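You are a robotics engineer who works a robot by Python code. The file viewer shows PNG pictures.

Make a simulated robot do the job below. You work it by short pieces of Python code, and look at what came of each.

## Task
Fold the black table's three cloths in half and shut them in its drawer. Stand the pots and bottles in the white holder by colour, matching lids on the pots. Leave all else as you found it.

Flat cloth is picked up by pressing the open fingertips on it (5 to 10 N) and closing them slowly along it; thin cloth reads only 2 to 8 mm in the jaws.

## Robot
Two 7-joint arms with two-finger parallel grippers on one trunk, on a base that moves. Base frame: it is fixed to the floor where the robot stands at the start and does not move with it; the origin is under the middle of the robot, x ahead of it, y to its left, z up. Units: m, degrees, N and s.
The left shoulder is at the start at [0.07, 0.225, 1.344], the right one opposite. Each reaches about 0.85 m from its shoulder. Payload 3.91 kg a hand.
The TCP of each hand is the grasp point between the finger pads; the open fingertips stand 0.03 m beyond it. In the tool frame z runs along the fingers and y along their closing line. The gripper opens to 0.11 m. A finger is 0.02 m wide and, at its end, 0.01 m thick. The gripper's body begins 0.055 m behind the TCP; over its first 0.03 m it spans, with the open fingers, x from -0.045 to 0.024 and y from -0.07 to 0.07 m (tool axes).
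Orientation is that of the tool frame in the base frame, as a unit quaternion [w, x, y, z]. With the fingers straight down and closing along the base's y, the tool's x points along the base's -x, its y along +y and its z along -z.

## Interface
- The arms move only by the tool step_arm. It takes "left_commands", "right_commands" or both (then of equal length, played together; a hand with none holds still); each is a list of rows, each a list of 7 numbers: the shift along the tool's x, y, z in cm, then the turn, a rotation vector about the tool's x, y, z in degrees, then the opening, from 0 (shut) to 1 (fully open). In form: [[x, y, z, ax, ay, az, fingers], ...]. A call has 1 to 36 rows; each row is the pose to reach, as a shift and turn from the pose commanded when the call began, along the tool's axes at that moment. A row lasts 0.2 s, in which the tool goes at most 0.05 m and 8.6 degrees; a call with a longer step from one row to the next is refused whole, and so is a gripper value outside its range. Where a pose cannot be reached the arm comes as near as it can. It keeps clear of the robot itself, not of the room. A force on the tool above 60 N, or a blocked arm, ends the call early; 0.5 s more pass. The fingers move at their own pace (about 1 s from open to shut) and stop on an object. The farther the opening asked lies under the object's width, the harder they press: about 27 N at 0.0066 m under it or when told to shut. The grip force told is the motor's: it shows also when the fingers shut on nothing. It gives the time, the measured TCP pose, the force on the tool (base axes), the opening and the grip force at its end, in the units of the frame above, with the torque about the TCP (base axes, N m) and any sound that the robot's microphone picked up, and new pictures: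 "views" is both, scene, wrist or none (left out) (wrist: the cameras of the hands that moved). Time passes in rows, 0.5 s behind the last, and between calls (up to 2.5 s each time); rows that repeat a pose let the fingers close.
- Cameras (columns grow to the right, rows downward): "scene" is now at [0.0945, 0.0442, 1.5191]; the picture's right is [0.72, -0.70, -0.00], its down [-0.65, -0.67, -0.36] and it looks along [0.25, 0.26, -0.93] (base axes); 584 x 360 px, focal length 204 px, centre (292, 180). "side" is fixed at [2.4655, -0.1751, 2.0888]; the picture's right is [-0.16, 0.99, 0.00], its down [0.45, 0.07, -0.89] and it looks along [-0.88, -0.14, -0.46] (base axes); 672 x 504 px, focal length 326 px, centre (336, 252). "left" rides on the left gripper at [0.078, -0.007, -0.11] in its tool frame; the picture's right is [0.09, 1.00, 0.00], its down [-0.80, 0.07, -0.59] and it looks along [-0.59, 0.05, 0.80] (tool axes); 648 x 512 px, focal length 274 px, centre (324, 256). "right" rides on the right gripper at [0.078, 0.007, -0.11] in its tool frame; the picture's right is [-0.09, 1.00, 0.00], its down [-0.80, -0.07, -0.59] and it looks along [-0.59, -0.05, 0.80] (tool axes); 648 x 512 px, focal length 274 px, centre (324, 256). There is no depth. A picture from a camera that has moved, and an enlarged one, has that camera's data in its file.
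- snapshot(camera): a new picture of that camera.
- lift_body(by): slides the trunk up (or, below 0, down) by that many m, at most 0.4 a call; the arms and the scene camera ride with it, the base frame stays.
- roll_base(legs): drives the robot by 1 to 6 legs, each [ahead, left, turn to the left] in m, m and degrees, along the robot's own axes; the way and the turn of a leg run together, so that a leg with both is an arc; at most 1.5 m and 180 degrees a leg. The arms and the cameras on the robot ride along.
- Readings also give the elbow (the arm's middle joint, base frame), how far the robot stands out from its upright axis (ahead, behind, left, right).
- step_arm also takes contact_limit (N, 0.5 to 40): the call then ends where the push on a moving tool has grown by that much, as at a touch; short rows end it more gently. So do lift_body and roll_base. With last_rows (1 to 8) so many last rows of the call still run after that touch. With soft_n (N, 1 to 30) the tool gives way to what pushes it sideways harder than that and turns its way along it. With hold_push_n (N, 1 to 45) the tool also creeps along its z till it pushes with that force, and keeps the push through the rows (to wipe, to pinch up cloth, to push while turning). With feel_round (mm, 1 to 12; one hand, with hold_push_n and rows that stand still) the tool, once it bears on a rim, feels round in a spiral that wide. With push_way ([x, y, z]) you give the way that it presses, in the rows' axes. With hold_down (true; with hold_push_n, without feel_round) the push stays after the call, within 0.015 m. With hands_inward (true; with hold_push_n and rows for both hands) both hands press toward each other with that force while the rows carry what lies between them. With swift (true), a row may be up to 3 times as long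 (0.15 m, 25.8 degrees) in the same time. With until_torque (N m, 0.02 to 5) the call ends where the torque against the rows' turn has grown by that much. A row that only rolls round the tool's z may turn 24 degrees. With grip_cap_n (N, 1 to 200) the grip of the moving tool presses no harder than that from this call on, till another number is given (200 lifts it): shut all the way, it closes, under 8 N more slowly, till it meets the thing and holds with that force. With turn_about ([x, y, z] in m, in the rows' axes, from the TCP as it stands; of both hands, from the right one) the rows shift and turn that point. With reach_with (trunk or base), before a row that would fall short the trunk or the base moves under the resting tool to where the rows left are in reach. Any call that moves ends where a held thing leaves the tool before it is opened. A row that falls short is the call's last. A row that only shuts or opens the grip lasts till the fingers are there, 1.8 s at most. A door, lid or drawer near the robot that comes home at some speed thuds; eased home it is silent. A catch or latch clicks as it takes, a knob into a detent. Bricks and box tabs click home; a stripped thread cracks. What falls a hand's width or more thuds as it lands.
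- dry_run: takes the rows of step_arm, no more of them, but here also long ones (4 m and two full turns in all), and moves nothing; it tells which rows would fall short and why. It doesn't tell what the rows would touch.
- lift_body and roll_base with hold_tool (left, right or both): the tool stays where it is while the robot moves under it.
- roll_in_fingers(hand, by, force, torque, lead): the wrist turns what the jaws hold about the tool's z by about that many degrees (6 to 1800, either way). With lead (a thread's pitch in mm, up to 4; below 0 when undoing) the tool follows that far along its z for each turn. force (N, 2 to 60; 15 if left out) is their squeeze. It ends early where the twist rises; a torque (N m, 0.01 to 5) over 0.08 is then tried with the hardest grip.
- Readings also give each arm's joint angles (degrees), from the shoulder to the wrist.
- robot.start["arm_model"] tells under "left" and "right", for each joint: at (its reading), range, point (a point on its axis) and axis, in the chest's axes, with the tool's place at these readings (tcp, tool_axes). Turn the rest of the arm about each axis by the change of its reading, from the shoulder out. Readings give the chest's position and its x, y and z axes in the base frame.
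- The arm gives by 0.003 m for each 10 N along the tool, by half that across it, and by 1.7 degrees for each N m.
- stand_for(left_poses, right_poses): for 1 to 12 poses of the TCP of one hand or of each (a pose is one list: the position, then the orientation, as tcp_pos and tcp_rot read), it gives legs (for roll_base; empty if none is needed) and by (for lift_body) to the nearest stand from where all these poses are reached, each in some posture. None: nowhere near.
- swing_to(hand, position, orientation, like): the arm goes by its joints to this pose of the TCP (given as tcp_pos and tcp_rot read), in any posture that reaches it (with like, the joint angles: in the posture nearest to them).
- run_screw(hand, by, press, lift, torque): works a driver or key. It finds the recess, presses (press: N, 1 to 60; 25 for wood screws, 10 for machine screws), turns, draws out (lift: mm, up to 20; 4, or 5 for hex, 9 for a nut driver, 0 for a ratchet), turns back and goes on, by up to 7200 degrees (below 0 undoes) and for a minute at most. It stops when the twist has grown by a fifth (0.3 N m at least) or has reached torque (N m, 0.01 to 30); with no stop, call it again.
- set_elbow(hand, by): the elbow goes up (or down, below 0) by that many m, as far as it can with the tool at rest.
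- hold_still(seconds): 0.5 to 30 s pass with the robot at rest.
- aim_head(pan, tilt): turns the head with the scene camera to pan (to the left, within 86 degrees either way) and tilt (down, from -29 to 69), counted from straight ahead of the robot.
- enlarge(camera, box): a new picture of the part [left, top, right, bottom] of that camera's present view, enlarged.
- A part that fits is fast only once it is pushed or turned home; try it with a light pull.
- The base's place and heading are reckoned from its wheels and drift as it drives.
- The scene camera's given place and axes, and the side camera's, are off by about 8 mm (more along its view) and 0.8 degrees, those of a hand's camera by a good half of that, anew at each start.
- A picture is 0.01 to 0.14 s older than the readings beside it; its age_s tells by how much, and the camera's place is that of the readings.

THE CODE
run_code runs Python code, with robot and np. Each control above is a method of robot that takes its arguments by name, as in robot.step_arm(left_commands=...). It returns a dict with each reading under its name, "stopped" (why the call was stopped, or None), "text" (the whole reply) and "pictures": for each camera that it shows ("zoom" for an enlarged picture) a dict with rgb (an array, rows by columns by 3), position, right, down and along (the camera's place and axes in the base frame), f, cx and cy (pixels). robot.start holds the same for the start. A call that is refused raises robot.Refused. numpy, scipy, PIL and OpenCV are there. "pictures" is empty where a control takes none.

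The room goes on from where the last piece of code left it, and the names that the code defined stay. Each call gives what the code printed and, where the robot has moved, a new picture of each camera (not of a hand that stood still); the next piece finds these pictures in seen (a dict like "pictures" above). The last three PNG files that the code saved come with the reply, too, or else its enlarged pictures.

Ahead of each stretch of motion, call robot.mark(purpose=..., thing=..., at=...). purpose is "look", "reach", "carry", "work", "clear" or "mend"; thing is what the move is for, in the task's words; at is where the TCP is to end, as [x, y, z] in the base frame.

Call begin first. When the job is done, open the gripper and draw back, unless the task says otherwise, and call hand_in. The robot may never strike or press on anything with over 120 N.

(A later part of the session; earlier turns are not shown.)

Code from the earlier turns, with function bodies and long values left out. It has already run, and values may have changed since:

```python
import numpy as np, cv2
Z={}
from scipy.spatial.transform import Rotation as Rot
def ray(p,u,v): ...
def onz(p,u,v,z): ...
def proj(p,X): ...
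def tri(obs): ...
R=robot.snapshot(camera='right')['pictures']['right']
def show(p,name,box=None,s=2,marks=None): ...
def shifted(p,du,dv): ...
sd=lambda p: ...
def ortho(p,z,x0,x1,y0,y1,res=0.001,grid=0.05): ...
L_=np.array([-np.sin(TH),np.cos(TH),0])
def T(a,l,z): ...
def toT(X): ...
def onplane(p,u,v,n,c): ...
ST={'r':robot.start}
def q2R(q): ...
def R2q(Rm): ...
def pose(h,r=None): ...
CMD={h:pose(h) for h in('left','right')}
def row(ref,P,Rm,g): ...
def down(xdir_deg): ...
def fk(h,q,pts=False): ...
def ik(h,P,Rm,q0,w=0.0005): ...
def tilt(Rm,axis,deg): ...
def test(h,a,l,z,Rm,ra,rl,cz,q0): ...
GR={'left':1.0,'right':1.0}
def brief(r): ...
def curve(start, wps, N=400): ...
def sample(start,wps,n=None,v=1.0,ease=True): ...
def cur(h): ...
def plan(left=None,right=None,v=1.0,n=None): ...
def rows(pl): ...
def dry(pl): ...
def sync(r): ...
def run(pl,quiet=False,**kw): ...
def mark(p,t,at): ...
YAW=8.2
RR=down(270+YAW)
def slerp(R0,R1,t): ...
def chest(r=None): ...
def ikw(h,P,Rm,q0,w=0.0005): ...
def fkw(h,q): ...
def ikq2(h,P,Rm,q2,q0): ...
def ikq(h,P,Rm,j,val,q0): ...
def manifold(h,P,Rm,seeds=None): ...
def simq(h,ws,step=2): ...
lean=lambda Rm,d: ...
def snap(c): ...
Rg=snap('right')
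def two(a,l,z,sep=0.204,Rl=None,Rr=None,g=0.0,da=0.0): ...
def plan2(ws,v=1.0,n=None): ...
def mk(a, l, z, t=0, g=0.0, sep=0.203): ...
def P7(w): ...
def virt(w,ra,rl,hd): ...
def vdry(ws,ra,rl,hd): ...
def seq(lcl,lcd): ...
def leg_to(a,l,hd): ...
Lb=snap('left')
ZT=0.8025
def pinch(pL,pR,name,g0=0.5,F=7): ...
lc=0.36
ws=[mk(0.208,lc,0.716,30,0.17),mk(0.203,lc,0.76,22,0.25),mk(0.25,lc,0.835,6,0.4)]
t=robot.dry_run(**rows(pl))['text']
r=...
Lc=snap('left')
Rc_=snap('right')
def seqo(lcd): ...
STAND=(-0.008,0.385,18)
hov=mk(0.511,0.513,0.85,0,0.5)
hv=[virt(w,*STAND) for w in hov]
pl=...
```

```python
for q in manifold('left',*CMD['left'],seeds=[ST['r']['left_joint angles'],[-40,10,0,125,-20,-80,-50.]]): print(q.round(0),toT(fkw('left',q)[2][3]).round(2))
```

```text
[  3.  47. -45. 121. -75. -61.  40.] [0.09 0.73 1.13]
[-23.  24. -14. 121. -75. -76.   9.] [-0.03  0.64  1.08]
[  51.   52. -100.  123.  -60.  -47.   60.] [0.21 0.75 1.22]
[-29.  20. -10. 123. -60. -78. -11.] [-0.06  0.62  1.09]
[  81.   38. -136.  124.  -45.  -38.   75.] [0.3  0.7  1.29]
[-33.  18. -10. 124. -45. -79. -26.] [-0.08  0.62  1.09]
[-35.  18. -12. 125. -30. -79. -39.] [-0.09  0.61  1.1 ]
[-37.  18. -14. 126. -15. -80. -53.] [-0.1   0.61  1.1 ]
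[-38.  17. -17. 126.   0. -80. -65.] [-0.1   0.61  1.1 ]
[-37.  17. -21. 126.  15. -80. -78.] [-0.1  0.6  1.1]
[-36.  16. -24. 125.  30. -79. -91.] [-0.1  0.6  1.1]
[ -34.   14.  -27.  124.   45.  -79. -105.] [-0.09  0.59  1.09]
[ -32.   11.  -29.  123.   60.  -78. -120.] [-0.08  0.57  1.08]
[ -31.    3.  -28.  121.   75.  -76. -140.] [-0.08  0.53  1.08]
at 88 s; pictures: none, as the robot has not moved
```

```python
mark('reach','orange cloth',T(0.512,0.615,0.833))
r=robot.set_elbow(hand='left',by=-0.075); sync(r); brief(r); print(toT(r['left_elbow']))
pl=plan(left=[hv[0]],right=[hv[1]],n=9); dry(pl); simq('left',pl['left'],3)
```

```text
stopped: None
left T [0.2469 0.4622 0.8638] F [-1.0, -0.4, -0.3] M [0.01, -0.26, 0.04] w 0.0423 g 0.0 q [-20.0, 28.6, -17.7, 121.1, -76.6, -73.8, 16.0]
right T [0.2482 0.2592 0.8634] F [-1.1, 1.3, -0.4] M [-0.02, -0.1, -0.17] w 0.0423 g 0.1 q [-9.6, 24.2, -56.6, 116.4, 19.4, -87.7, -49.7]
t 89.7 base [-0.0537, 0.2945, 8.0] chest z 1.3431
[-0.0106  0.6623  1.087 ]
every row is in reach rows 9
   left [0.268 0.46  0.865] [-21.  13.  -6. 118. -82. -81.   3.] [-0.03  0.59  1.06] 
   left [0.384 0.45  0.871] [ -3.  -9.   8.  99. -79. -98. -24.] [0.07 0.48 1.05] 
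   left [0.499 0.439 0.878] [ 21.  -3.   3.  72. -70. -94. -29.] [0.18 0.5  1.07] 
   left [0.54  0.435 0.88 ] [ 30.  -1.  -2.  60. -65. -89. -33.] [0.23 0.52 1.09]
at 90 s; pictures: scene, side
```

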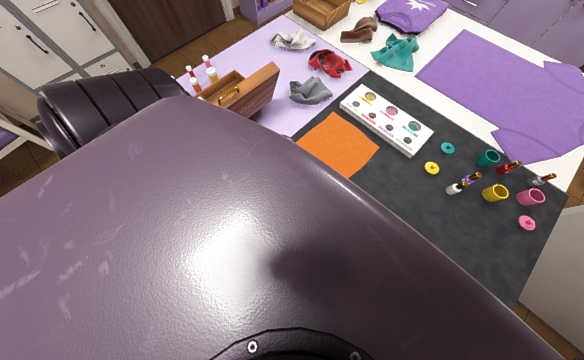

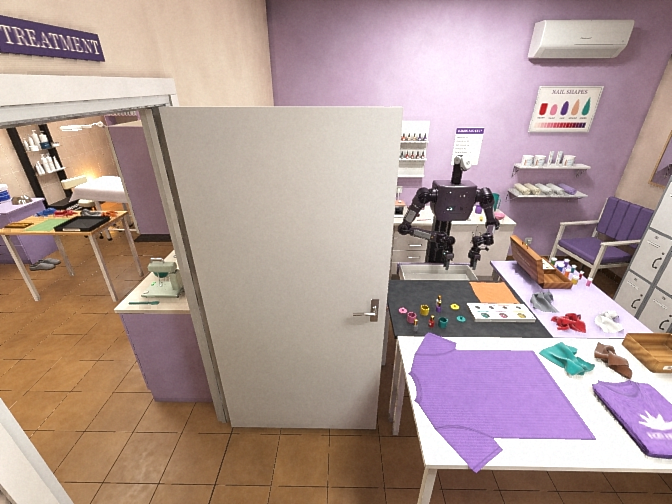

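```python
lg=leg_to(*STAND); print(lg)
r=robot.roll_base(legs=[lg]); sync(r); brief(r); print(toT(np.r_[r['robot x, y, heading'][:2],0]))
Z['s3_obj']=robot.enlarge(camera='scene',box=[424,140,584,270])['pictures']['zoom']
Z['s3_hold']=robot.enlarge(camera='scene',box=[360,100,480,185])['pictures']['zoom']
if not r['stopped']:
    pl=plan2([mk(0.511,0.513,0.845,0,0.5)],n=9); t=robot.dry_run(**rows(pl))['text']; print(t)
    if t.startswith('every'): r=run(pl)
```

```text
[0.0103327234890453, 0.08539566412538306, 10.0]
stopped: None
left T [0.2185 0.5914 0.8639] F [-0.2, 0.0, 0.8] M [-0.11, 0.0, 0.01] w 0.0423 g 0.1 q [-19.9, 29.1, -18.0, 121.3, -76.2, -73.5, 15.9]
right T [0.254  0.3917 0.8635] F [-0.8, 0.8, 0.3] M [-0.02, -0.03, -0.1] w 0.0423 g 0.0 q [-9.5, 24.2, -56.8, 116.4, 19.4, -87.7, -49.6]
t 91.4 base [-0.0613, 0.3793, 17.9] chest z 1.3431
[-0.0066  0.3842  0.    ]
every row is in reach
stopped: None
left T [0.511  0.6142 0.8763] F [-1.4, -0.7, -0.2] M [0.03, -0.36, -0.06] w 0.0561 g 0.1 q [26.4, -1.6, -2.1, 64.4, -57.2, -91.0, -39.8]
right T [0.5109 0.4114 0.8751] F [-1.2, 0.0, -0.8] M [0.03, -0.24, -0.06] w 0.0534 g 0.1 q [16.6, -6.1, -21.6, 76.1, 10.0, -93.6, -68.4]
  | left joints allow a turn about the tool's z of: [180.0, -270.0]
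  | right joints allow a turn about the tool's z of: [60.0, -190.0]
t 95.0 base [-0.0613, 0.3791, 17.9] chest z 1.343
at 95 s; pictures: scene, right, left, side, 150_zoom.png, 151_zoom.png
```

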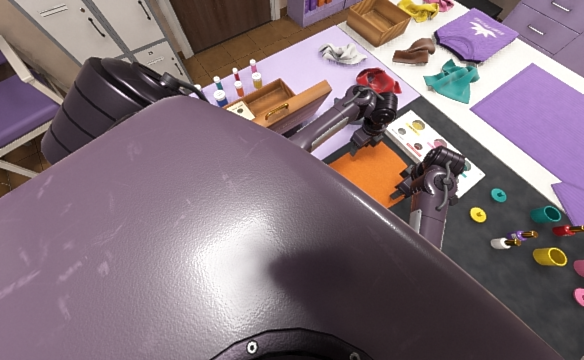

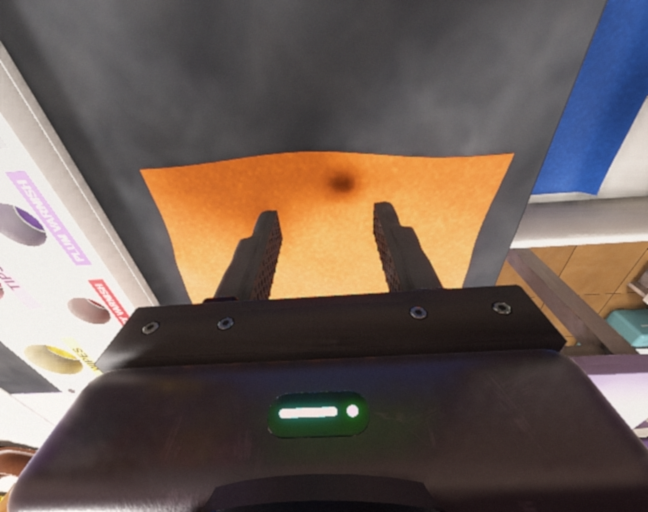

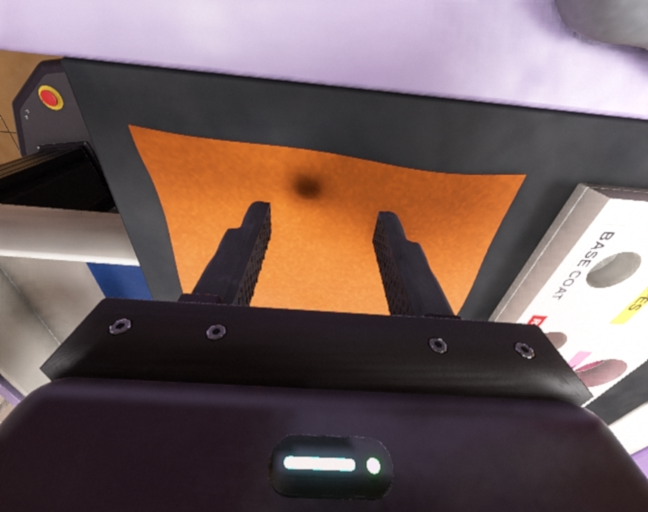

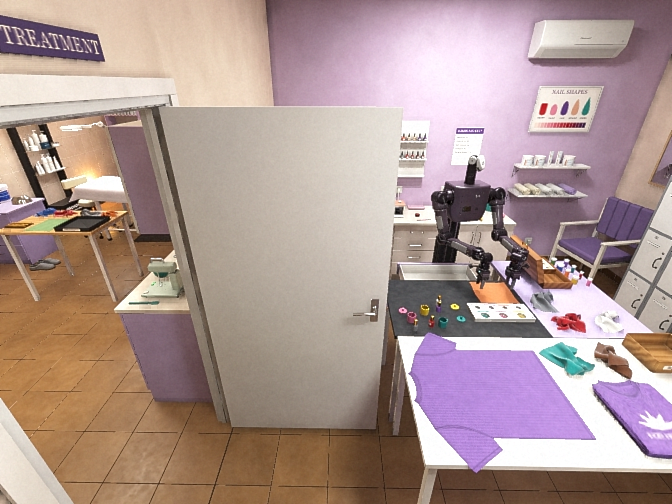

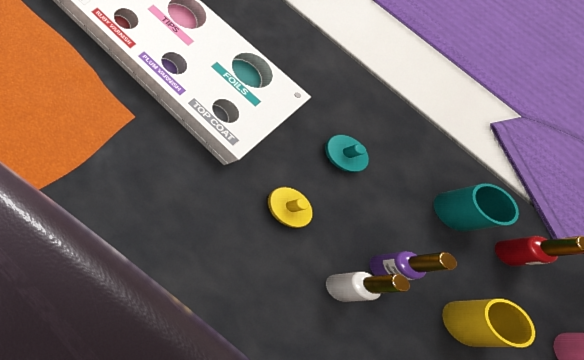

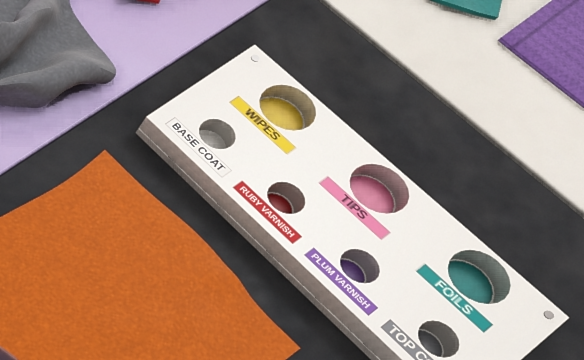

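```python
Lo=snap('left'); Ro=snap('right')
cl=[toT(onz(Lo,*uv,ZT)) for uv in[(128,125),(527,175),(326,152)]]; cr=[toT(onz(Ro,*uv,ZT)) for uv in[(140,169),(515,153),(330,152)]]
print(cl,cr,'table corner',toT(onz(Lo,63,58,ZT)),'edge',toT(onz(Ro,512,240,ZT)),toT(onz(Ro,600,12,ZT)),'blue fold',toT(onz(Ro,598,194,0.685)),toT(onz(Lo,87,263,0.685)))
print('wall',toT(onz(Lo,40,256,0.762)),toT(onz(Ro,600,218,0.762)),toT(onz(Ro,600,240,0.762)))
aL=(cl[0][0]+cl[1][0])/2+0.001; aR=(cr[0][0]+cr[1][0])/2+0.002
lL=cl[2][1]-0.026; lR=cr[2][1]+0.026
print(aL,aR,lL,lR)
r=pinch(T(aL,lL,0.836),T(aR,lR,0.836),'orange cloth')
```

```text
[array([0.3869, 0.6465, 0.8025]), array([0.6476, 0.6379, 0.8025]), array([0.5097, 0.6411, 0.8025])] [array([0.6324, 0.3847, 0.8025]), array([0.3851, 0.3953, 0.8025]), array([0.5047, 0.3845, 0.8025])] table corner [0.3628 0.6779 0.8025] edge [0.3653 0.4646 0.8025] [0.3652 0.328  0.8025] blue fold [0.1961 0.4919 0.685 ] [0.1968 0.4312 0.685 ]
wall [0.2316 0.5029 0.762 ] [0.2614 0.4758 0.762 ] [0.249  0.5011 0.762 ]
0.5182234372945156 0.510746216509468 0.6150634800557542 0.4104583331854935
down None [0.5186 0.6153 0.8371] [0.5107 0.4108 0.8366] [-0.3, 0.8, 1.8] [-1.0, 1.3, -0.6]
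stopped: None
left T [0.5193 0.6145 0.8318] F [1.0, -0.7, 8.4] M [-0.18, 0.04, 0.09] w 0.0025 g 27.1 q [29.8, 3.2, -12.6, 54.1, -49.1, -78.5, -41.6]
right T [0.5101 0.4116 0.831 ] F [-2.1, 0.6, 8.4] M [-0.18, 0.03, -0.06] w 0.0069 g 3.6 q [17.2, -7.1, -20.5, 67.9, 8.8, -86.3, -67.8]
  | left joints allow a turn about the tool's z of: [230.0, -180.0]
  | right joints allow a turn about the tool's z of: [10.0, -260.0]
t 105.6 base [-0.0613, 0.3791, 17.9] chest z 1.3431
at 106 s; pictures: scene, right, left, side
```

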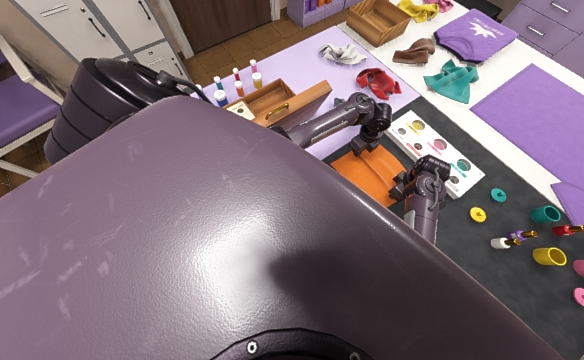

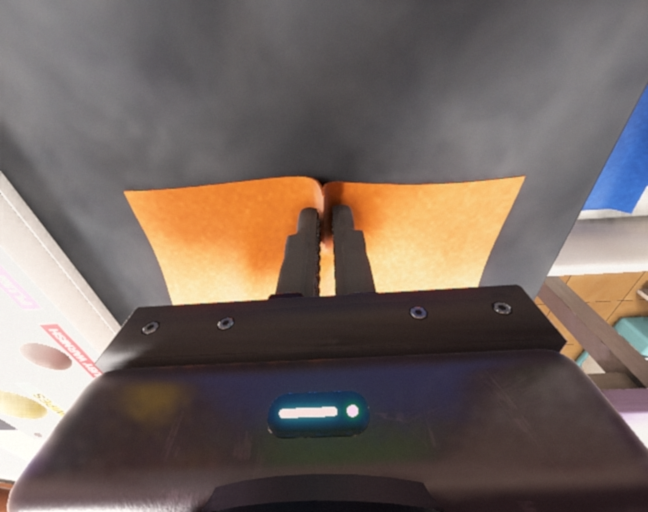

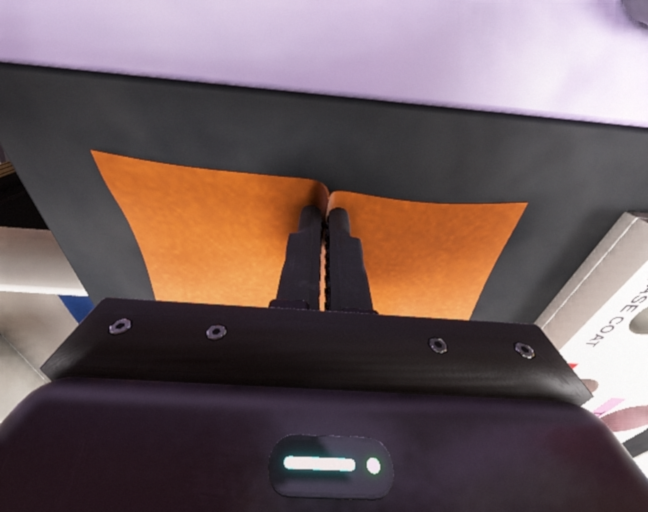

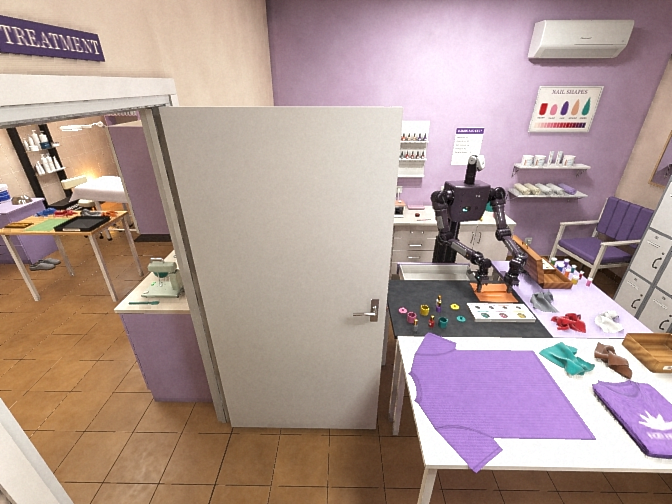

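```python
for h in CMD: CMD[h]=(CMD[h][0]-[0,0,0.003],CMD[h][1])
l0=(toT(CMD['left'][0])[1]+toT(CMD['right'][0])[1])/2
ws=[mk(0.508,l0-0.01,0.865,3),mk(0.485,l0-0.04,0.925,8)]
mark('work','orange cloth',ws[-1][0][0])
pl=plan2(ws,v=0.4)
for h in pl: pl[h]=[(CMD[h][0],CMD[h][1],0.0)]*2+pl[h]
t=robot.dry_run(**rows(pl))['text']; print(t)
if t.startswith('every'): r=run(pl)
sync(ST['r'])
lc=0.345
wsA=[mk(0.40,0.40,0.922,10),mk(0.32,lc+0.005,0.905,8),mk(0.24,lc,0.85,-2),mk(0.16,lc,0.825,-12),mk(0.096,lc,0.815,-17)]
fullA=plan2(wsA,n=18); dry(fullA); simq('left',fullA['left'],3); simq('right',fullA['right'],3)
```

```text
every row is in reach
stopped: None
left T [0.4804 0.5754 0.9543] F [-1.2, -0.1, -1.0] M [0.14, -0.13, 0.09] w 0.0023 g 27.2 q [11.8, -7.3, -6.4, 94.7, -29.0, -100.9, -63.8]
right T [0.4813 0.3698 0.9542] F [-0.2, 0.4, 0.0] M [0.07, 0.09, -0.11] w 0.0023 g 25.8 q [8.3, 3.1, -24.7, 102.0, 9.1, -101.7, -64.7]
  | left joints allow a turn about the tool's z of: [30.0, -50.0]
  | right joints allow a turn about the tool's z of: [30.0, -130.0]
t 108.9 base [-0.0613, 0.3791, 17.9] chest z 1.3436
every row is in reach rows 18
   left [0.47  0.565 0.954] [  10.   -7.   -8.   97.  -29. -101.  -63.] [0.1  0.59 1.05] 
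   left [0.409 0.512 0.952] [  -0.   -4.  -19.  108.  -28. -100.  -53.] [0.05 0.6  1.04] 
   left [0.344 0.463 0.943] [  -7.    2.  -31.  114.  -27. -100.  -42.] [0.01 0.62 1.04] 
   left [0.279 0.448 0.909] [-14.   6. -35. 116. -27. -99. -38.] [-0.03  0.63  1.05] 
   left [0.21  0.447 0.867] [-22.   8. -35. 114. -26. -98. -38.] [-0.07  0.63  1.06] 
   left [0.133 0.447 0.848] [-31.  10. -35. 115. -26. -98. -37.] [-0.12  0.63  1.08] 
   left [0.105 0.447 0.844] [-34.  11. -36. 116. -26. -98. -36.] [-0.13  0.64  1.09] 
   right [0.47  0.36  0.954] [   6.    4.  -24.  105.    9. -102.  -65.] [0.15 0.17 1.05] 
   right [0.409 0.309 0.952] [  -8.   11.  -22.  120.   10. -100.  -66.] [0.09 0.12 1.05] 
   right [0.343 0.259 0.943] [-26.  15. -16. 131.  12. -95. -70.] [0.01 0.09 1.07] 
   right [0.279 0.245 0.909] [-38.  14. -15. 133.  13. -90. -72.] [-0.05  0.08  1.1 ] 
   right [0.21  0.244 0.867] [-46.  11. -15. 129.  13. -88. -75.] [-0.09  0.09  1.12] 
   right [0.133 0.244 0.848] [-55.  10. -16. 128.  13. -86. -75.] [-0.12  0.09  1.16] 
   right [0.105 0.244 0.844] [-58.  10. -17. 128.  13. -84. -75.] [-0.13  0.09  1.17]
at 109 s; pictures: scene, right, left, side
```

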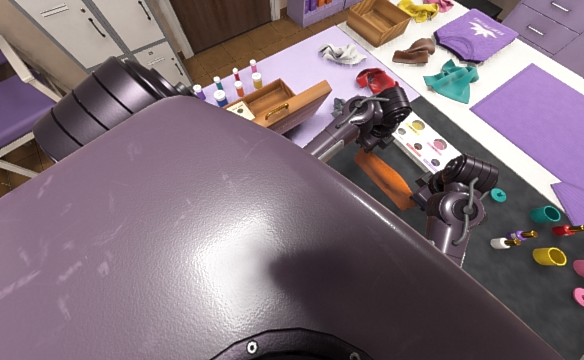

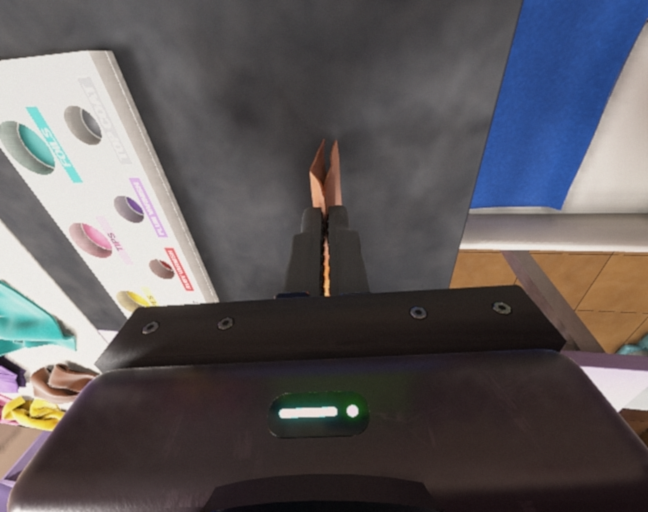

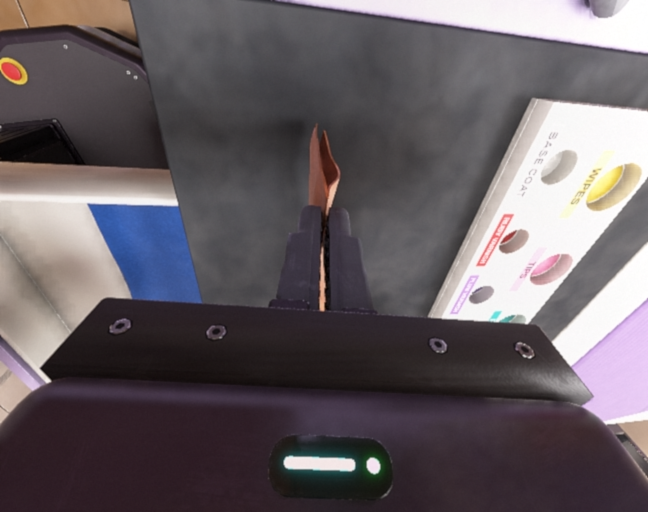

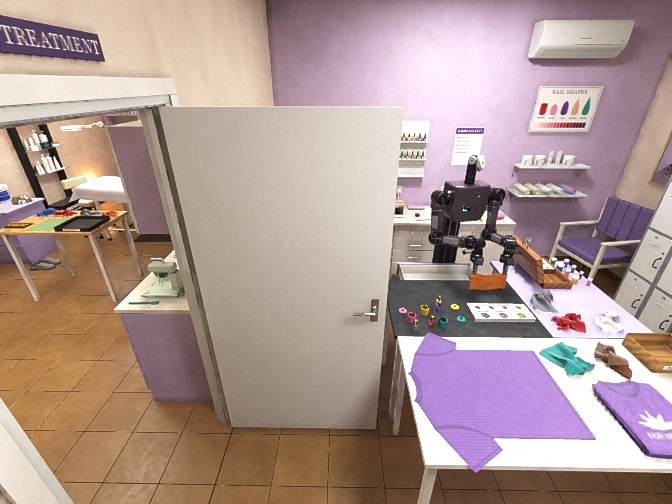

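```python
Lo2=snap('left'); Ro2=snap('right')
wsA[-1]=mk(0.088,lc,0.812,-17)
fullA=plan2(wsA,n=20)
t=robot.dry_run(**rows(fullA))['text']; print(t)
mark('carry','orange cloth',mk(0.192,lc,0.701,-27)[0][0])
if t.startswith('every'): r=run(fullA)
```

```text
every row is in reach
stopped: None
left T [0.0973 0.4473 0.8387] F [-0.5, -0.1, 0.7] M [-0.13, -0.35, 0.07] w 0.0023 g 27.2 q [-33.2, 14.1, -38.5, 115.7, -20.3, -96.0, -38.2]
right T [0.0963 0.2446 0.8396] F [0.5, 0.1, 0.0] M [-0.03, 0.06, -0.11] w 0.0023 g 25.8 q [-58.9, 10.5, -17.5, 127.2, 13.2, -82.9, -73.8]
  | left joints allow a turn about the tool's z of: [160.0, -20.0]
  | right joints allow a turn about the tool's z of: [300.0, -170.0]
t 115.7 base [-0.0613, 0.3791, 17.9] chest z 1.3431
at 116 s; pictures: scene, right, left, side
```

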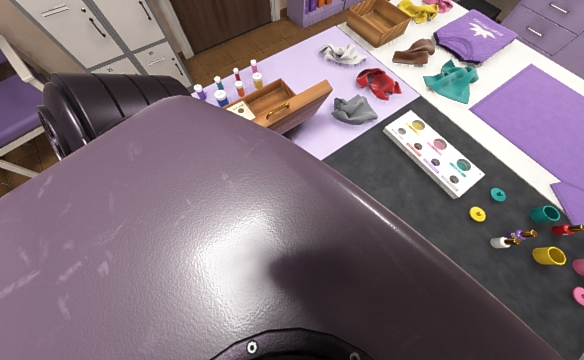

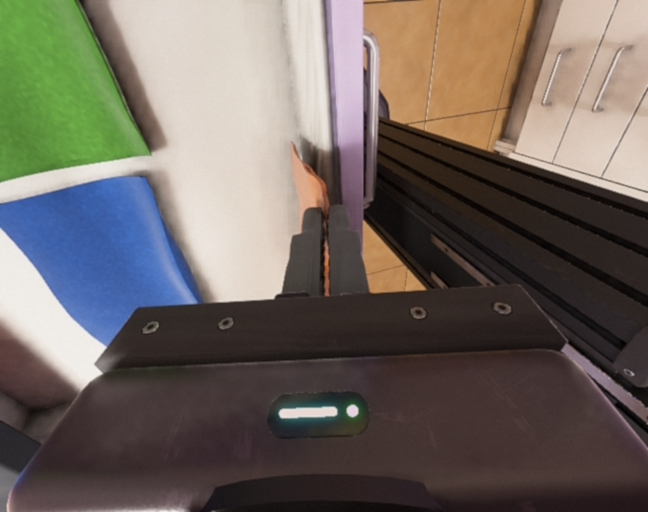

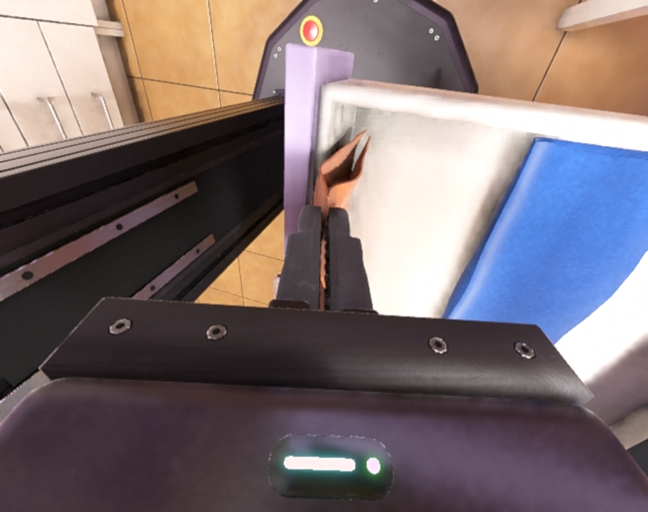

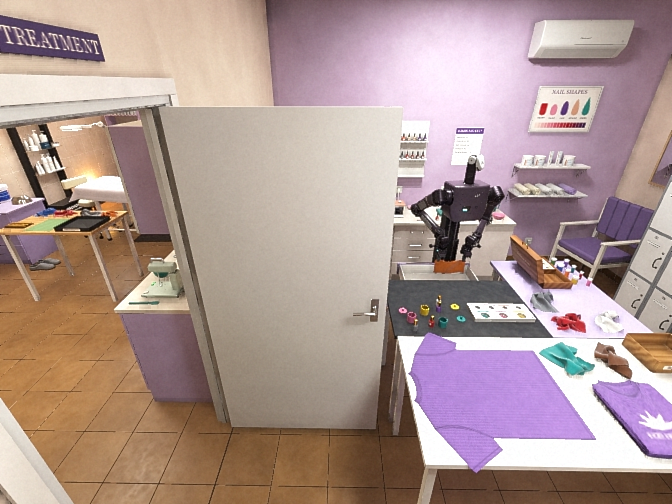

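```python
ws=[mk(0.091,lc,0.799,-18),mk(0.114,lc,0.778,-20),mk(0.168,lc,0.727,-25),mk(0.196,lc,0.703,-28)]
full=plan2(ws,n=10)
t=robot.dry_run(**rows(full))['text']; print(t)
if t.startswith('every'): r=run(full)
```

```text
every row is in reach
stopped: None
left T [0.2118 0.447  0.728 ] F [-1.1, 0.6, 2.8] M [-0.19, -0.44, 0.17] w 0.0023 g 26.7 q [-9.2, -5.9, -24.8, 73.1, -21.0, -94.3, -52.3]
right T [0.2111 0.2448 0.7284] F [-0.9, 0.4, -1.0] M [-0.3, -0.01, -0.02] w 0.0023 g 25.7 q [-25.7, -4.4, -2.7, 91.0, 5.5, -92.5, -83.9]
  | left joints allow a turn about the tool's z of: [180.0, -130.0]
  | right joints allow a turn about the tool's z of: [320.0, -160.0]
t 119.3 base [-0.0613, 0.3791, 17.9] chest z 1.3431
at 119 s; pictures: scene, right, left, side
```

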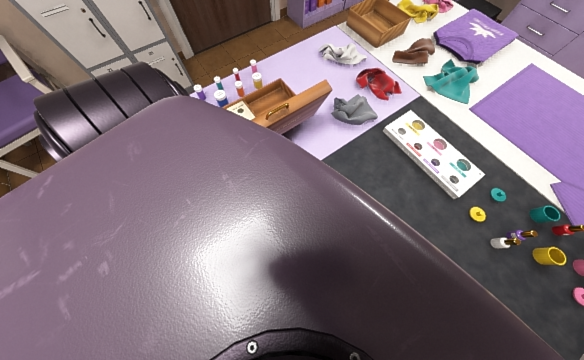

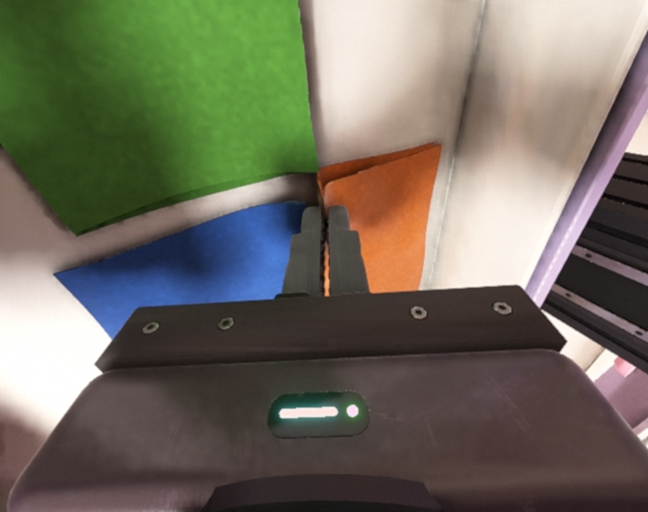

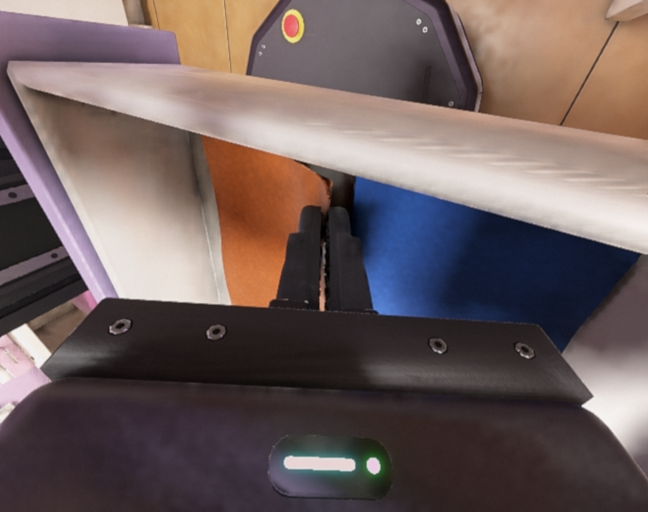

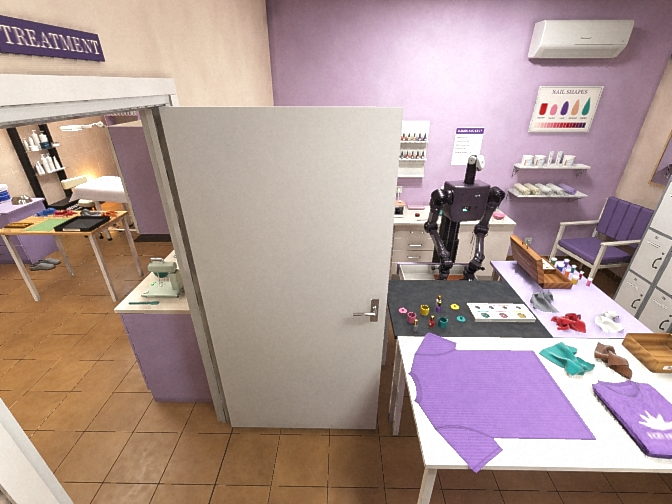

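```python
ws=[mk(0.213,lc,0.719,-27,0.17),mk(0.218,lc,0.76,-18,0.25),mk(0.20,lc,0.825,4,0.35)]
mark('clear','orange cloth',ws[-1][0][0])
GR['left']=GR['right']=0.17
pl=plan2(ws,v=0.6)
for h in pl: pl[h]=[(CMD[h][0],CMD[h][1],0.17)]+pl[h]
t=robot.dry_run(**rows(pl))['text']; print(t)
if t.startswith('every'): r=run(pl)
```

```text
every row is in reach
stopped: None
left T [0.1989 0.4469 0.853 ] F [-0.2, -0.1, -0.4] M [0.11, -0.16, -0.01] w 0.0373 g 0.1 q [-12.4, 25.6, -53.5, 117.0, -16.7, -85.9, -25.3]
right T [0.1976 0.2447 0.8527] F [-0.6, 0.7, -0.2] M [0.04, -0.12, -0.08] w 0.0386 g 0.0 q [-49.6, 24.0, -24.8, 129.5, 24.0, -71.3, -69.6]
  | left joints allow a turn about the tool's z of: [200.0, -270.0]
  | right joints allow a turn about the tool's z of: [90.0, -260.0]
t 122.2 base [-0.0613, 0.3791, 17.9] chest z 1.3436
at 122 s; pictures: scene, right, left, side
```

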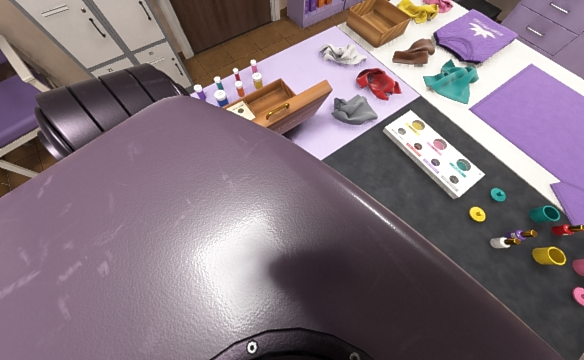

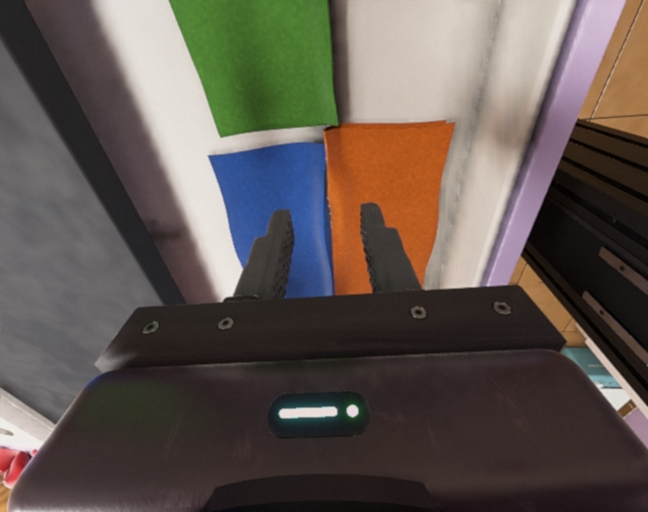

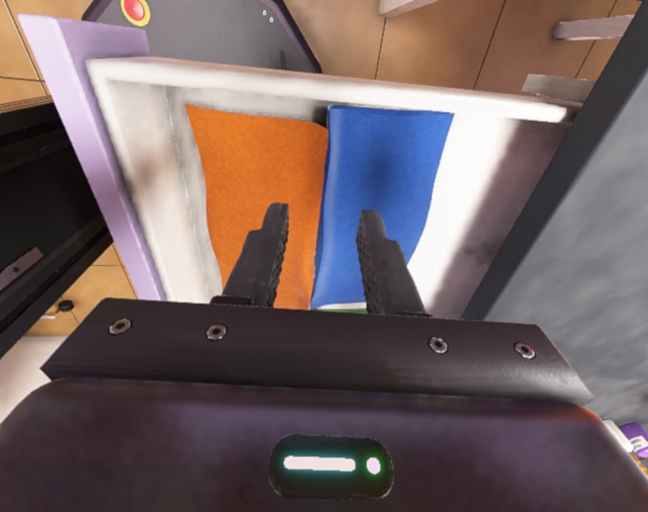

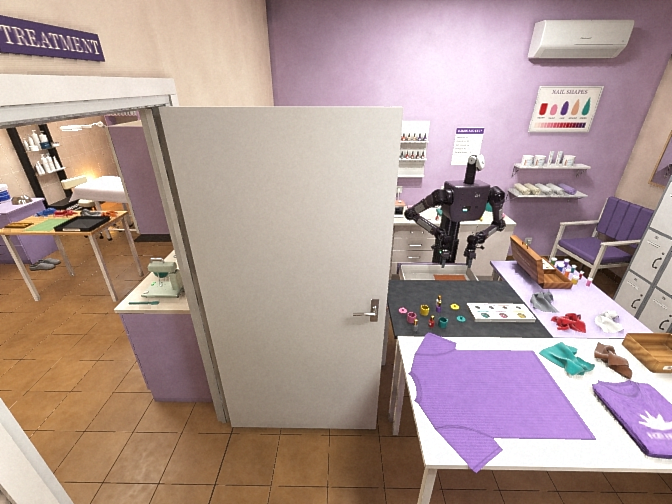

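```python
Ld=snap('left'); Rd=snap('right')
print('panel top outer edge',toT(onz(Rd,620,0,0.768)),toT(onz(Rd,510,285,0.768)),toT(onz(Ld,19,14,0.768)))
print('legs', toT(onz(Rg,356,76,0)),toT(onz(Rg,357,92,0)),toT(onz(Lb,358,56,0)),toT(onz(Lb,358,69,0)),toT(onz(R,290,129,0)),toT(onz(R,277,130,0)))
def tipw(a,l,z,Rm,g): return (T(a,l,z)-0.03*Rm[:,2],Rm,g)
for lp,tl in((0.125,40),(0.10,35)):
    wr=[tipw(0.10,0.17,0.815,tilt(RR,L_,-10),0.1),tipw(0.015,lp,0.795,tilt(RR,L_,-tl+8),0.0),tipw(0.015,lp,0.74,tilt(RR,L_,-tl),0.0),tipw(0.03,lp,0.718,tilt(RR,L_,-tl),0.0)]
    pl=plan(right=wr); dry(pl); simq('right',pl['right'],3)
    pl2={'right':pl['right']+[tipw(a,lp,0.718,tilt(RR,L_,-tl),0.0) for a in(0.1,0.2,0.3,0.375)]}; dry(pl2)
```

```text
panel top outer edge [0.0483 0.1588 0.768 ] [0.0446 0.3498 0.768 ] [0.0439 0.5272 0.768 ]
legs [ 0.414  -0.1834  0.    ] [ 0.4117 -0.1416  0.    ] [0.392  0.6483 0.    ] [0.4013 0.6182 0.    ] [ 0.4032 -0.156   0.    ] [ 0.3959 -0.2003  0.    ]
every row is in reach rows 10
   right [0.181 0.23  0.854] [-55.  24. -22. 131.  22. -67. -70.] [-0.1   0.02  1.17] 
   right [0.087 0.166 0.844] [-64.  57. -40. 129.  40. -43. -47.] [-0.01 -0.09  1.25] 
   right [-0.001  0.125  0.818] [-63.  47. -58. 103.  66.  -5. -46.] [-0.05 -0.06  1.24] 
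   right [0.011 0.125 0.741] [-53.  34. -56.  80.  63.   4. -39.] [-0.07 -0.01  1.18] 
every row is in reach rows 14
every row is in reach rows 10
   right [0.181 0.231 0.854] [-55.  25. -23. 131.  23. -67. -70.] [-0.09  0.02  1.17] 
   right [0.087 0.164 0.843] [-64.  58. -40. 129.  39. -43. -46.] [-0.   -0.09  1.25] 
   right [0.001 0.1   0.819] [-64.  54. -58. 106.  63. -11. -42.] [-0.03 -0.08  1.25] 
   right [0.013 0.1   0.743] [-54.  41. -57.  85.  60.  -2. -37.] [-0.05 -0.04  1.19] 
every row is in reach rows 14
at 122 s; pictures: scene, side
```

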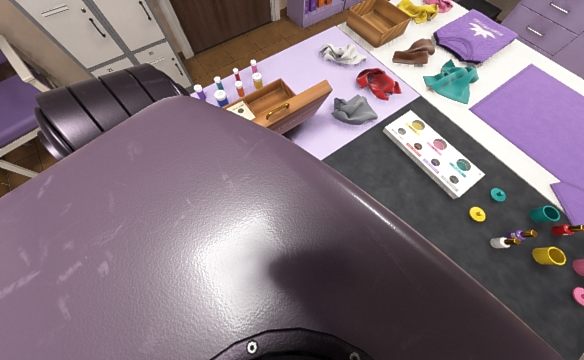

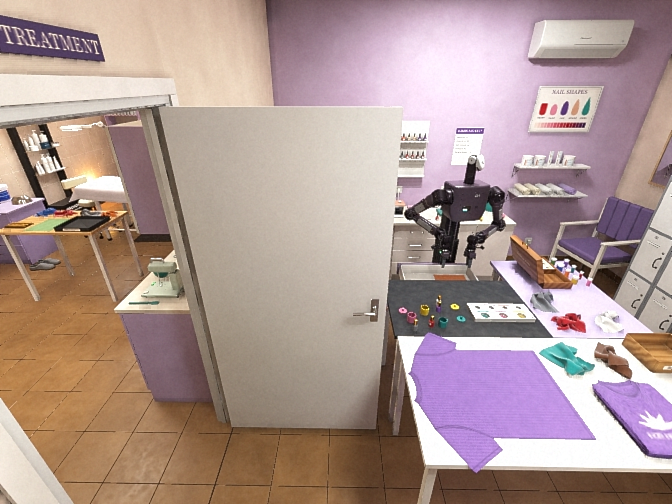

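```python
lp,tl=0.115,40; Rp=tilt(RR,L_,-tl)
wr=[tipw(0.10,0.17,0.82,tilt(RR,L_,-10),0.1),tipw(0.012,lp,0.80,tilt(RR,L_,-tl+8),0.0),tipw(0.008,lp,0.745,Rp,0.0),tipw(0.024,lp,0.718,Rp,0.0)]
pl=plan(right=wr,n=13)
mark('reach',"black table's drawer",wr[-1][0])
t=robot.dry_run(**rows(pl))['text']; print(t)
if t.startswith('every'): r=run(pl)
if not r['stopped'] and np.linalg.norm(r['right_contact_force'])<5:
    w=np.r_[0.3,0.3,0.4,0.6,0.8,np.ones(12),0.8,0.5]; u=np.cumsum(w)/w.sum()
    pl={'right':[tipw(0.024+(0.335-0.024)*x,lp,0.718,Rp,0.0) for x in u]}
    mark('work',"black table's drawer",tipw(0.362,lp,0.718,Rp,0)[0])
    r=run(pl)
```

```text
every row is in reach
stopped: None
left T [0.1978 0.4463 0.8535] F [-0.4, 0.3, -0.3] M [-0.09, -0.2, 0.08] w 0.0373 g 0.1 q [-12.6, 25.5, -53.3, 117.1, -16.7, -86.1, -25.4]
right T [0.0045 0.1166 0.7383] F [-0.6, 0.6, 1.3] M [0.3, 0.14, -0.21] w 0.0 g 21.4 q [-50.3, 35.2, -62.3, 76.3, 67.2, 2.0, -34.9]
  | right joints allow a turn about the tool's z of: [220.0, -140.0]
t 125.3 base [-0.0613, 0.3791, 17.9] chest z 1.3434
stopped: None
left T [0.1981 0.4461 0.8536] F [-0.2, 0.1, -0.2] M [-0.04, -0.1, 0.03] w 0.0373 g 0.1 q [-12.6, 25.5, -53.3, 117.2, -16.8, -86.2, -25.4]
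right T [0.3116 0.1153 0.7394] F [-6.6, -2.1, 1.1] M [0.3, 0.06, -0.25] w 0.0 g 21.1 q [-26.7, 51.5, -48.2, 95.1, 33.9, -23.8, -32.6]
  | right joints allow a turn about the tool's z of: [260.0, -160.0]
t 129.6 base [-0.0613, 0.3791, 17.9] chest z 1.343
at 130 s; pictures: scene, right, side
```

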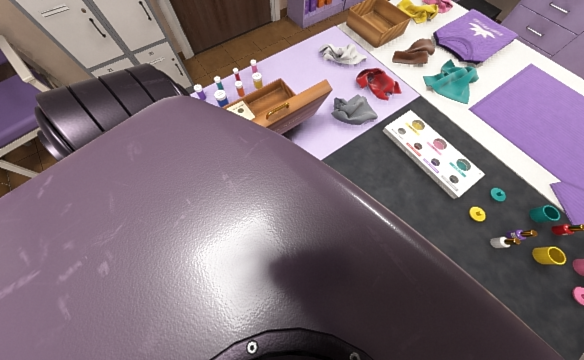

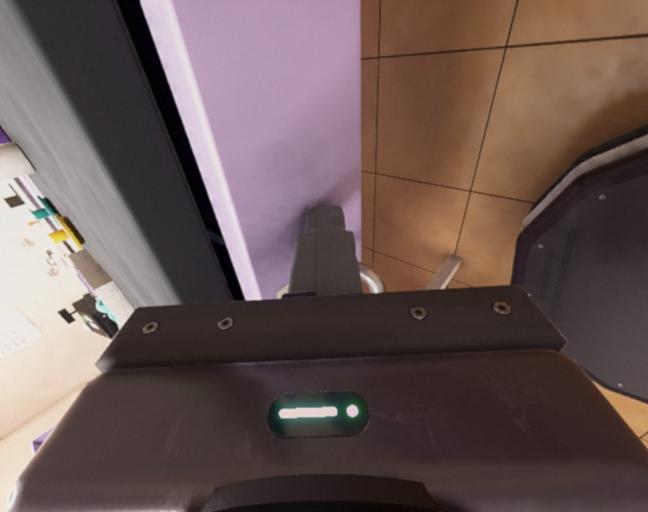

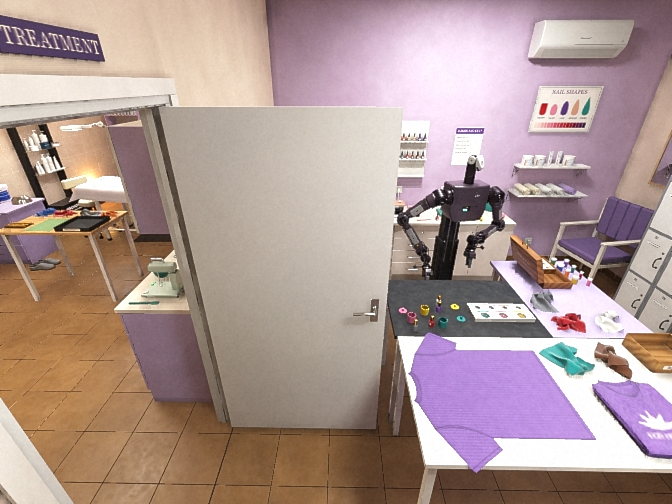

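```python
pl={'right':[tipw(0.335+0.004*(i+1),lp,0.718,Rp,0.0) for i in range(12)]}
r=run(pl,contact_limit=10)
print('tip',toT(pose('right')[0]+0.03*pose('right')[1][:,2]))
```

```text
stopped: stopped in row 10 (right hand): the force on the tool changed by as much as was asked; the commanded pose now lies on the row's line, as far along as the tool got
left T [0.1985 0.4464 0.8534] F [-0.7, 0.2, -0.2] M [-0.15, -0.22, 0.16] w 0.0373 g 0.1 q [-12.6, 25.5, -53.3, 117.1, -16.8, -86.2, -25.4]
right T [0.3436 0.1155 0.7393] F [-4.3, -1.3, 0.6] M [0.37, 0.07, -0.18] w 0.0 g 21.0 q [-23.3, 51.2, -46.4, 93.8, 29.1, -25.1, -31.2]
  | right joints allow a turn about the tool's z of: [250.0, -160.0]
  | heard: thud
  | stopped in row 10 (right hand): the force on the tool changed by as much as was asked; the commanded pose now lies on the row's line, as far along as the tool got
t 132.1 base [-0.0612, 0.3791, 17.9] chest z 1.343
tip [0.3627 0.1154 0.7162]
at 132 s; pictures: scene, right, side
```

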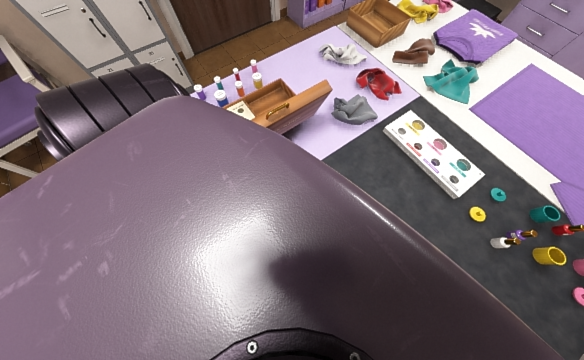

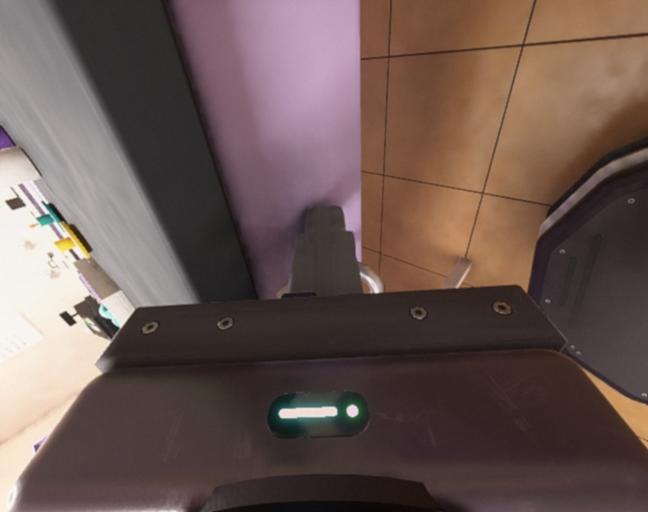

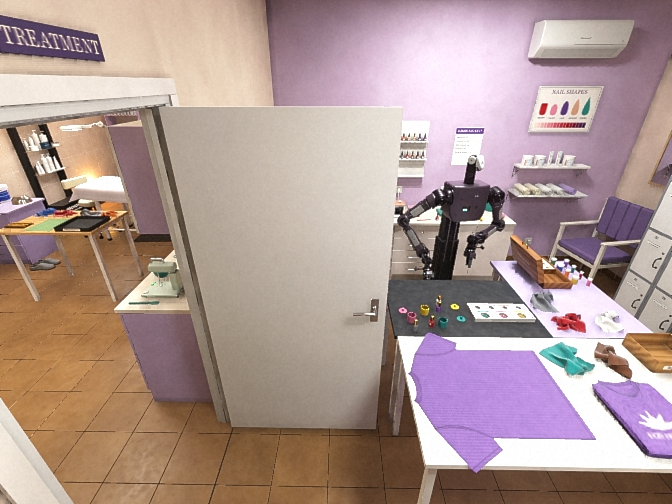

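```python
OBJ={'teal pot':(0.859,0.072),'yellow pot':(0.748,-0.011),'pink pot':(0.820,-0.104),'teal lid':(0.806,0.202),'yellow lid':(0.685,0.199),'pink lid':(0.736,-0.141),'white':(0.658,0.101),'purple':(0.723,0.084),'red':(0.866,0.006),'grey':(0.903,-0.099)}
p=Z['s3_hold']; W0={}
for nm,uv in {'yellow':(288,108),'pink':(379,188),'teal':(479,277),'white':(217,134),'red':(286,197),'purple':(359,266),'grey':(438,338)}.items():
    W0[nm]=toT(onz(p,*uv,0.828))[:2]; print(nm,W0[nm])
def shoulder(ra,rl,hd):
    t=np.radians(hd-YAW); return np.array([ra+0.07*np.cos(t)-0.225*np.sin(t),rl+0.07*np.sin(t)+0.225*np.cos(t)])
def yawfor(al,sh,off=90): d=np.array(al)-sh; return np.degrees(np.arctan2(d[1],d[0]))+off+YAW
def tour(st,pairs):
    sh=shoulder(*st); out=[]
    for o,w,zg,zh in pairs:
        for al,zs in((o,(zh,zg,zh)),(w,(zh,zg,zh))):
            out+= [(T(al[0],al[1],z),down(yawfor(al,sh)),0.5) for z in zs]
            if al is o: m=(np.array(o)+np.array(w))/2; m[0]=max(m[0],0.76); out.append((T(m[0],m[1],zh),down(yawfor(m,sh)),0.5))
    return out
for st in[(0.242,0.105,YAW-40),(0.25,0.12,YAW-43),(0.23,0.09,YAW-37)]:
    print(st,shoulder(*st),'leg dist',np.hypot(0.39-st[0],-0.16-st[1]))
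    for nm,prs in(('pots',[(OBJ[c+' pot'],W0[c],0.86,0.94) for c in('teal','yellow','pink')]),('lids',[(OBJ[c+' lid'],W0[c],0.845,0.93) for c in('teal','yellow','pink')]),('bottles',[(OBJ[c],W0[c],0.878,0.955) for c in('white','purple','red','grey')])):
        ws=[virt(w,*st) for w in tour(st,prs)]
        try:
            for k in range(0,len(ws),14):
                print('  ',nm,k,robot.dry_run(**rows({'left':ws[k:k+14]}))['text'][:250])
        except Exception as e: print('  ',nm,e)
```

```text
yellow [0.7888 0.5684]
pink [0.7911 0.4599]
teal [0.7925 0.3491]
white [0.7117 0.5862]
red [0.7138 0.5019]
purple [0.714  0.4166]
grey [0.7163 0.3318]
(0.242, 0.105, -31.8) [0.4403 0.2324] leg dist 0.303527593473806
   pots 0 every row is in reach
   pots 14 every row is in reach
   lids 0 every row is in reach
   lids 14 every row is in reach
   bottles 0 every row is in reach
   bottles 14 every row is in reach
(0.25, 0.12, -34.8) [0.4546 0.2368] leg dist 0.31304951684997057
   pots 0 every row is in reach
   pots 14 every row is in reach
   lids 0 every row is in reach
   lids 14 every row is in reach
   bottles 0 every row is in reach
   bottles 14 every row is in reach
(0.23, 0.09, -28.8) [0.4213 0.2276] leg dist 0.2968164415931166
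   pots 0 every row is in reach
   pots 14 every row is in reach
   lids 0 every row is in reach
   lids 14 every row is in reach
   bottles 0 every row is in reach
   bottles 14 every row is in reach
at 132 s; pictures: scene, side
```

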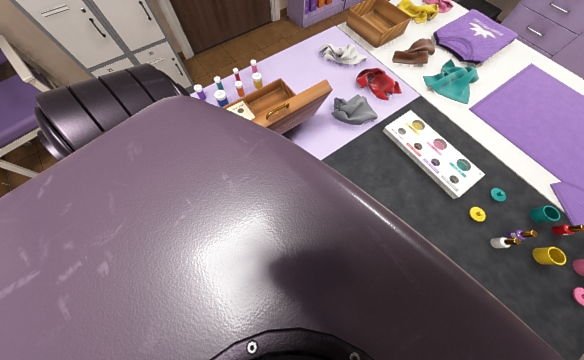

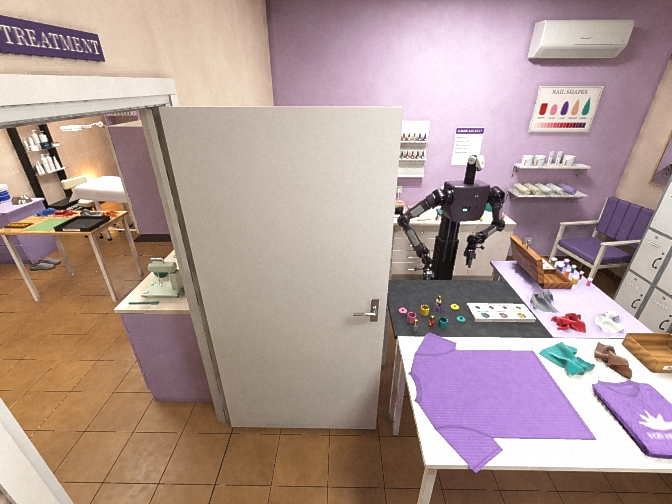

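```python
GR['right']=0.0
wr=[tipw(0.30,lp,0.735,Rp,0.1),(T(0.17,0.11,0.80),tilt(RR,L_,-20),1.0)]
mark('clear',"black table's drawer",wr[-1][0])
pl=plan(right=wr,v=0.8); t=robot.dry_run(**rows(pl))['text']; print(t)
if t.startswith('every'): r=run(pl)
Rshut=snap('right')
STAND=(0.245,0.115,-33.0)
lg=leg_to(*STAND); print(lg)
bx,by,bh=ST['r']['robot x, y, heading']
for u in np.linspace(0,1,6):
    th=lg[2]*u; s=np.sinc(np.radians(th)/2/np.pi)
    pos=np.array([bx,by,0])+Rot.from_euler('z',bh+th/2,degrees=True).apply([lg[0]*u*s,lg[1]*u*s,0])
    Rv=Rot.from_euler('z',th,degrees=True)
    f=lambda X: toT(pos+Rv.apply(np.array(X)-[bx,by,0])).round(3)
    print(toT(pos).round(3),'R',f(pose('right')[0]),'L',f(pose('left')[0]),'Lelb',f(ST['r']['left_elbow']),'Relb',f(ST['r']['right_elbow']))
```

```text
every row is in reach
stopped: None
left T [0.1986 0.4461 0.8534] F [-0.5, 0.3, -0.4] M [-0.03, -0.1, 0.08] w 0.0373 g 0.1 q [-12.6, 25.5, -53.3, 117.1, -16.7, -86.2, -25.4]
right T [0.1701 0.1103 0.7989] F [0.0, 1.0, -0.6] M [0.1, 0.0, -0.15] w 0.1099 g 0.0 q [-44.4, 69.6, -49.3, 118.2, 33.1, -36.2, -25.3]
  | right joints allow a turn about the tool's z of: [210.0, -150.0]
t 133.9 base [-0.0613, 0.3791, 17.9] chest z 1.343
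[0.32577227588947116, -0.19698793531641942, -50.9]
[-0.007  0.384  0.   ] R [0.17  0.11  0.799] L [0.199 0.446 0.853] Lelb [-0.042  0.723  1.07 ] Relb [ 0.072 -0.109  1.249]
[0.061 0.35  0.   ] R [0.187 0.049 0.799] L [0.274 0.375 0.853] Lelb [0.086 0.69  1.07 ] Relb [ 0.052 -0.15   1.249]
[0.122 0.305 0.   ] R [ 0.193 -0.014  0.799] L [0.336 0.291 0.853] Lelb [0.207 0.635 1.07 ] Relb [ 0.025 -0.185  1.249]
[0.174 0.249 0.   ] R [ 0.187 -0.077  0.799] L [0.383 0.198 0.853] Lelb [0.316 0.559 1.07 ] Relb [-0.009 -0.216  1.249]
[0.216 0.185 0.   ] R [ 0.171 -0.138  0.799] L [0.412 0.098 0.853] Lelb [0.41  0.466 1.07 ] Relb [-0.047 -0.24   1.249]
[0.245 0.115 0.   ] R [ 0.144 -0.195  0.799] L [ 0.423 -0.005  0.853] Lelb [0.486 0.357 1.07 ] Relb [-0.088 -0.257  1.249]
at 134 s; pictures: scene, right, side
```

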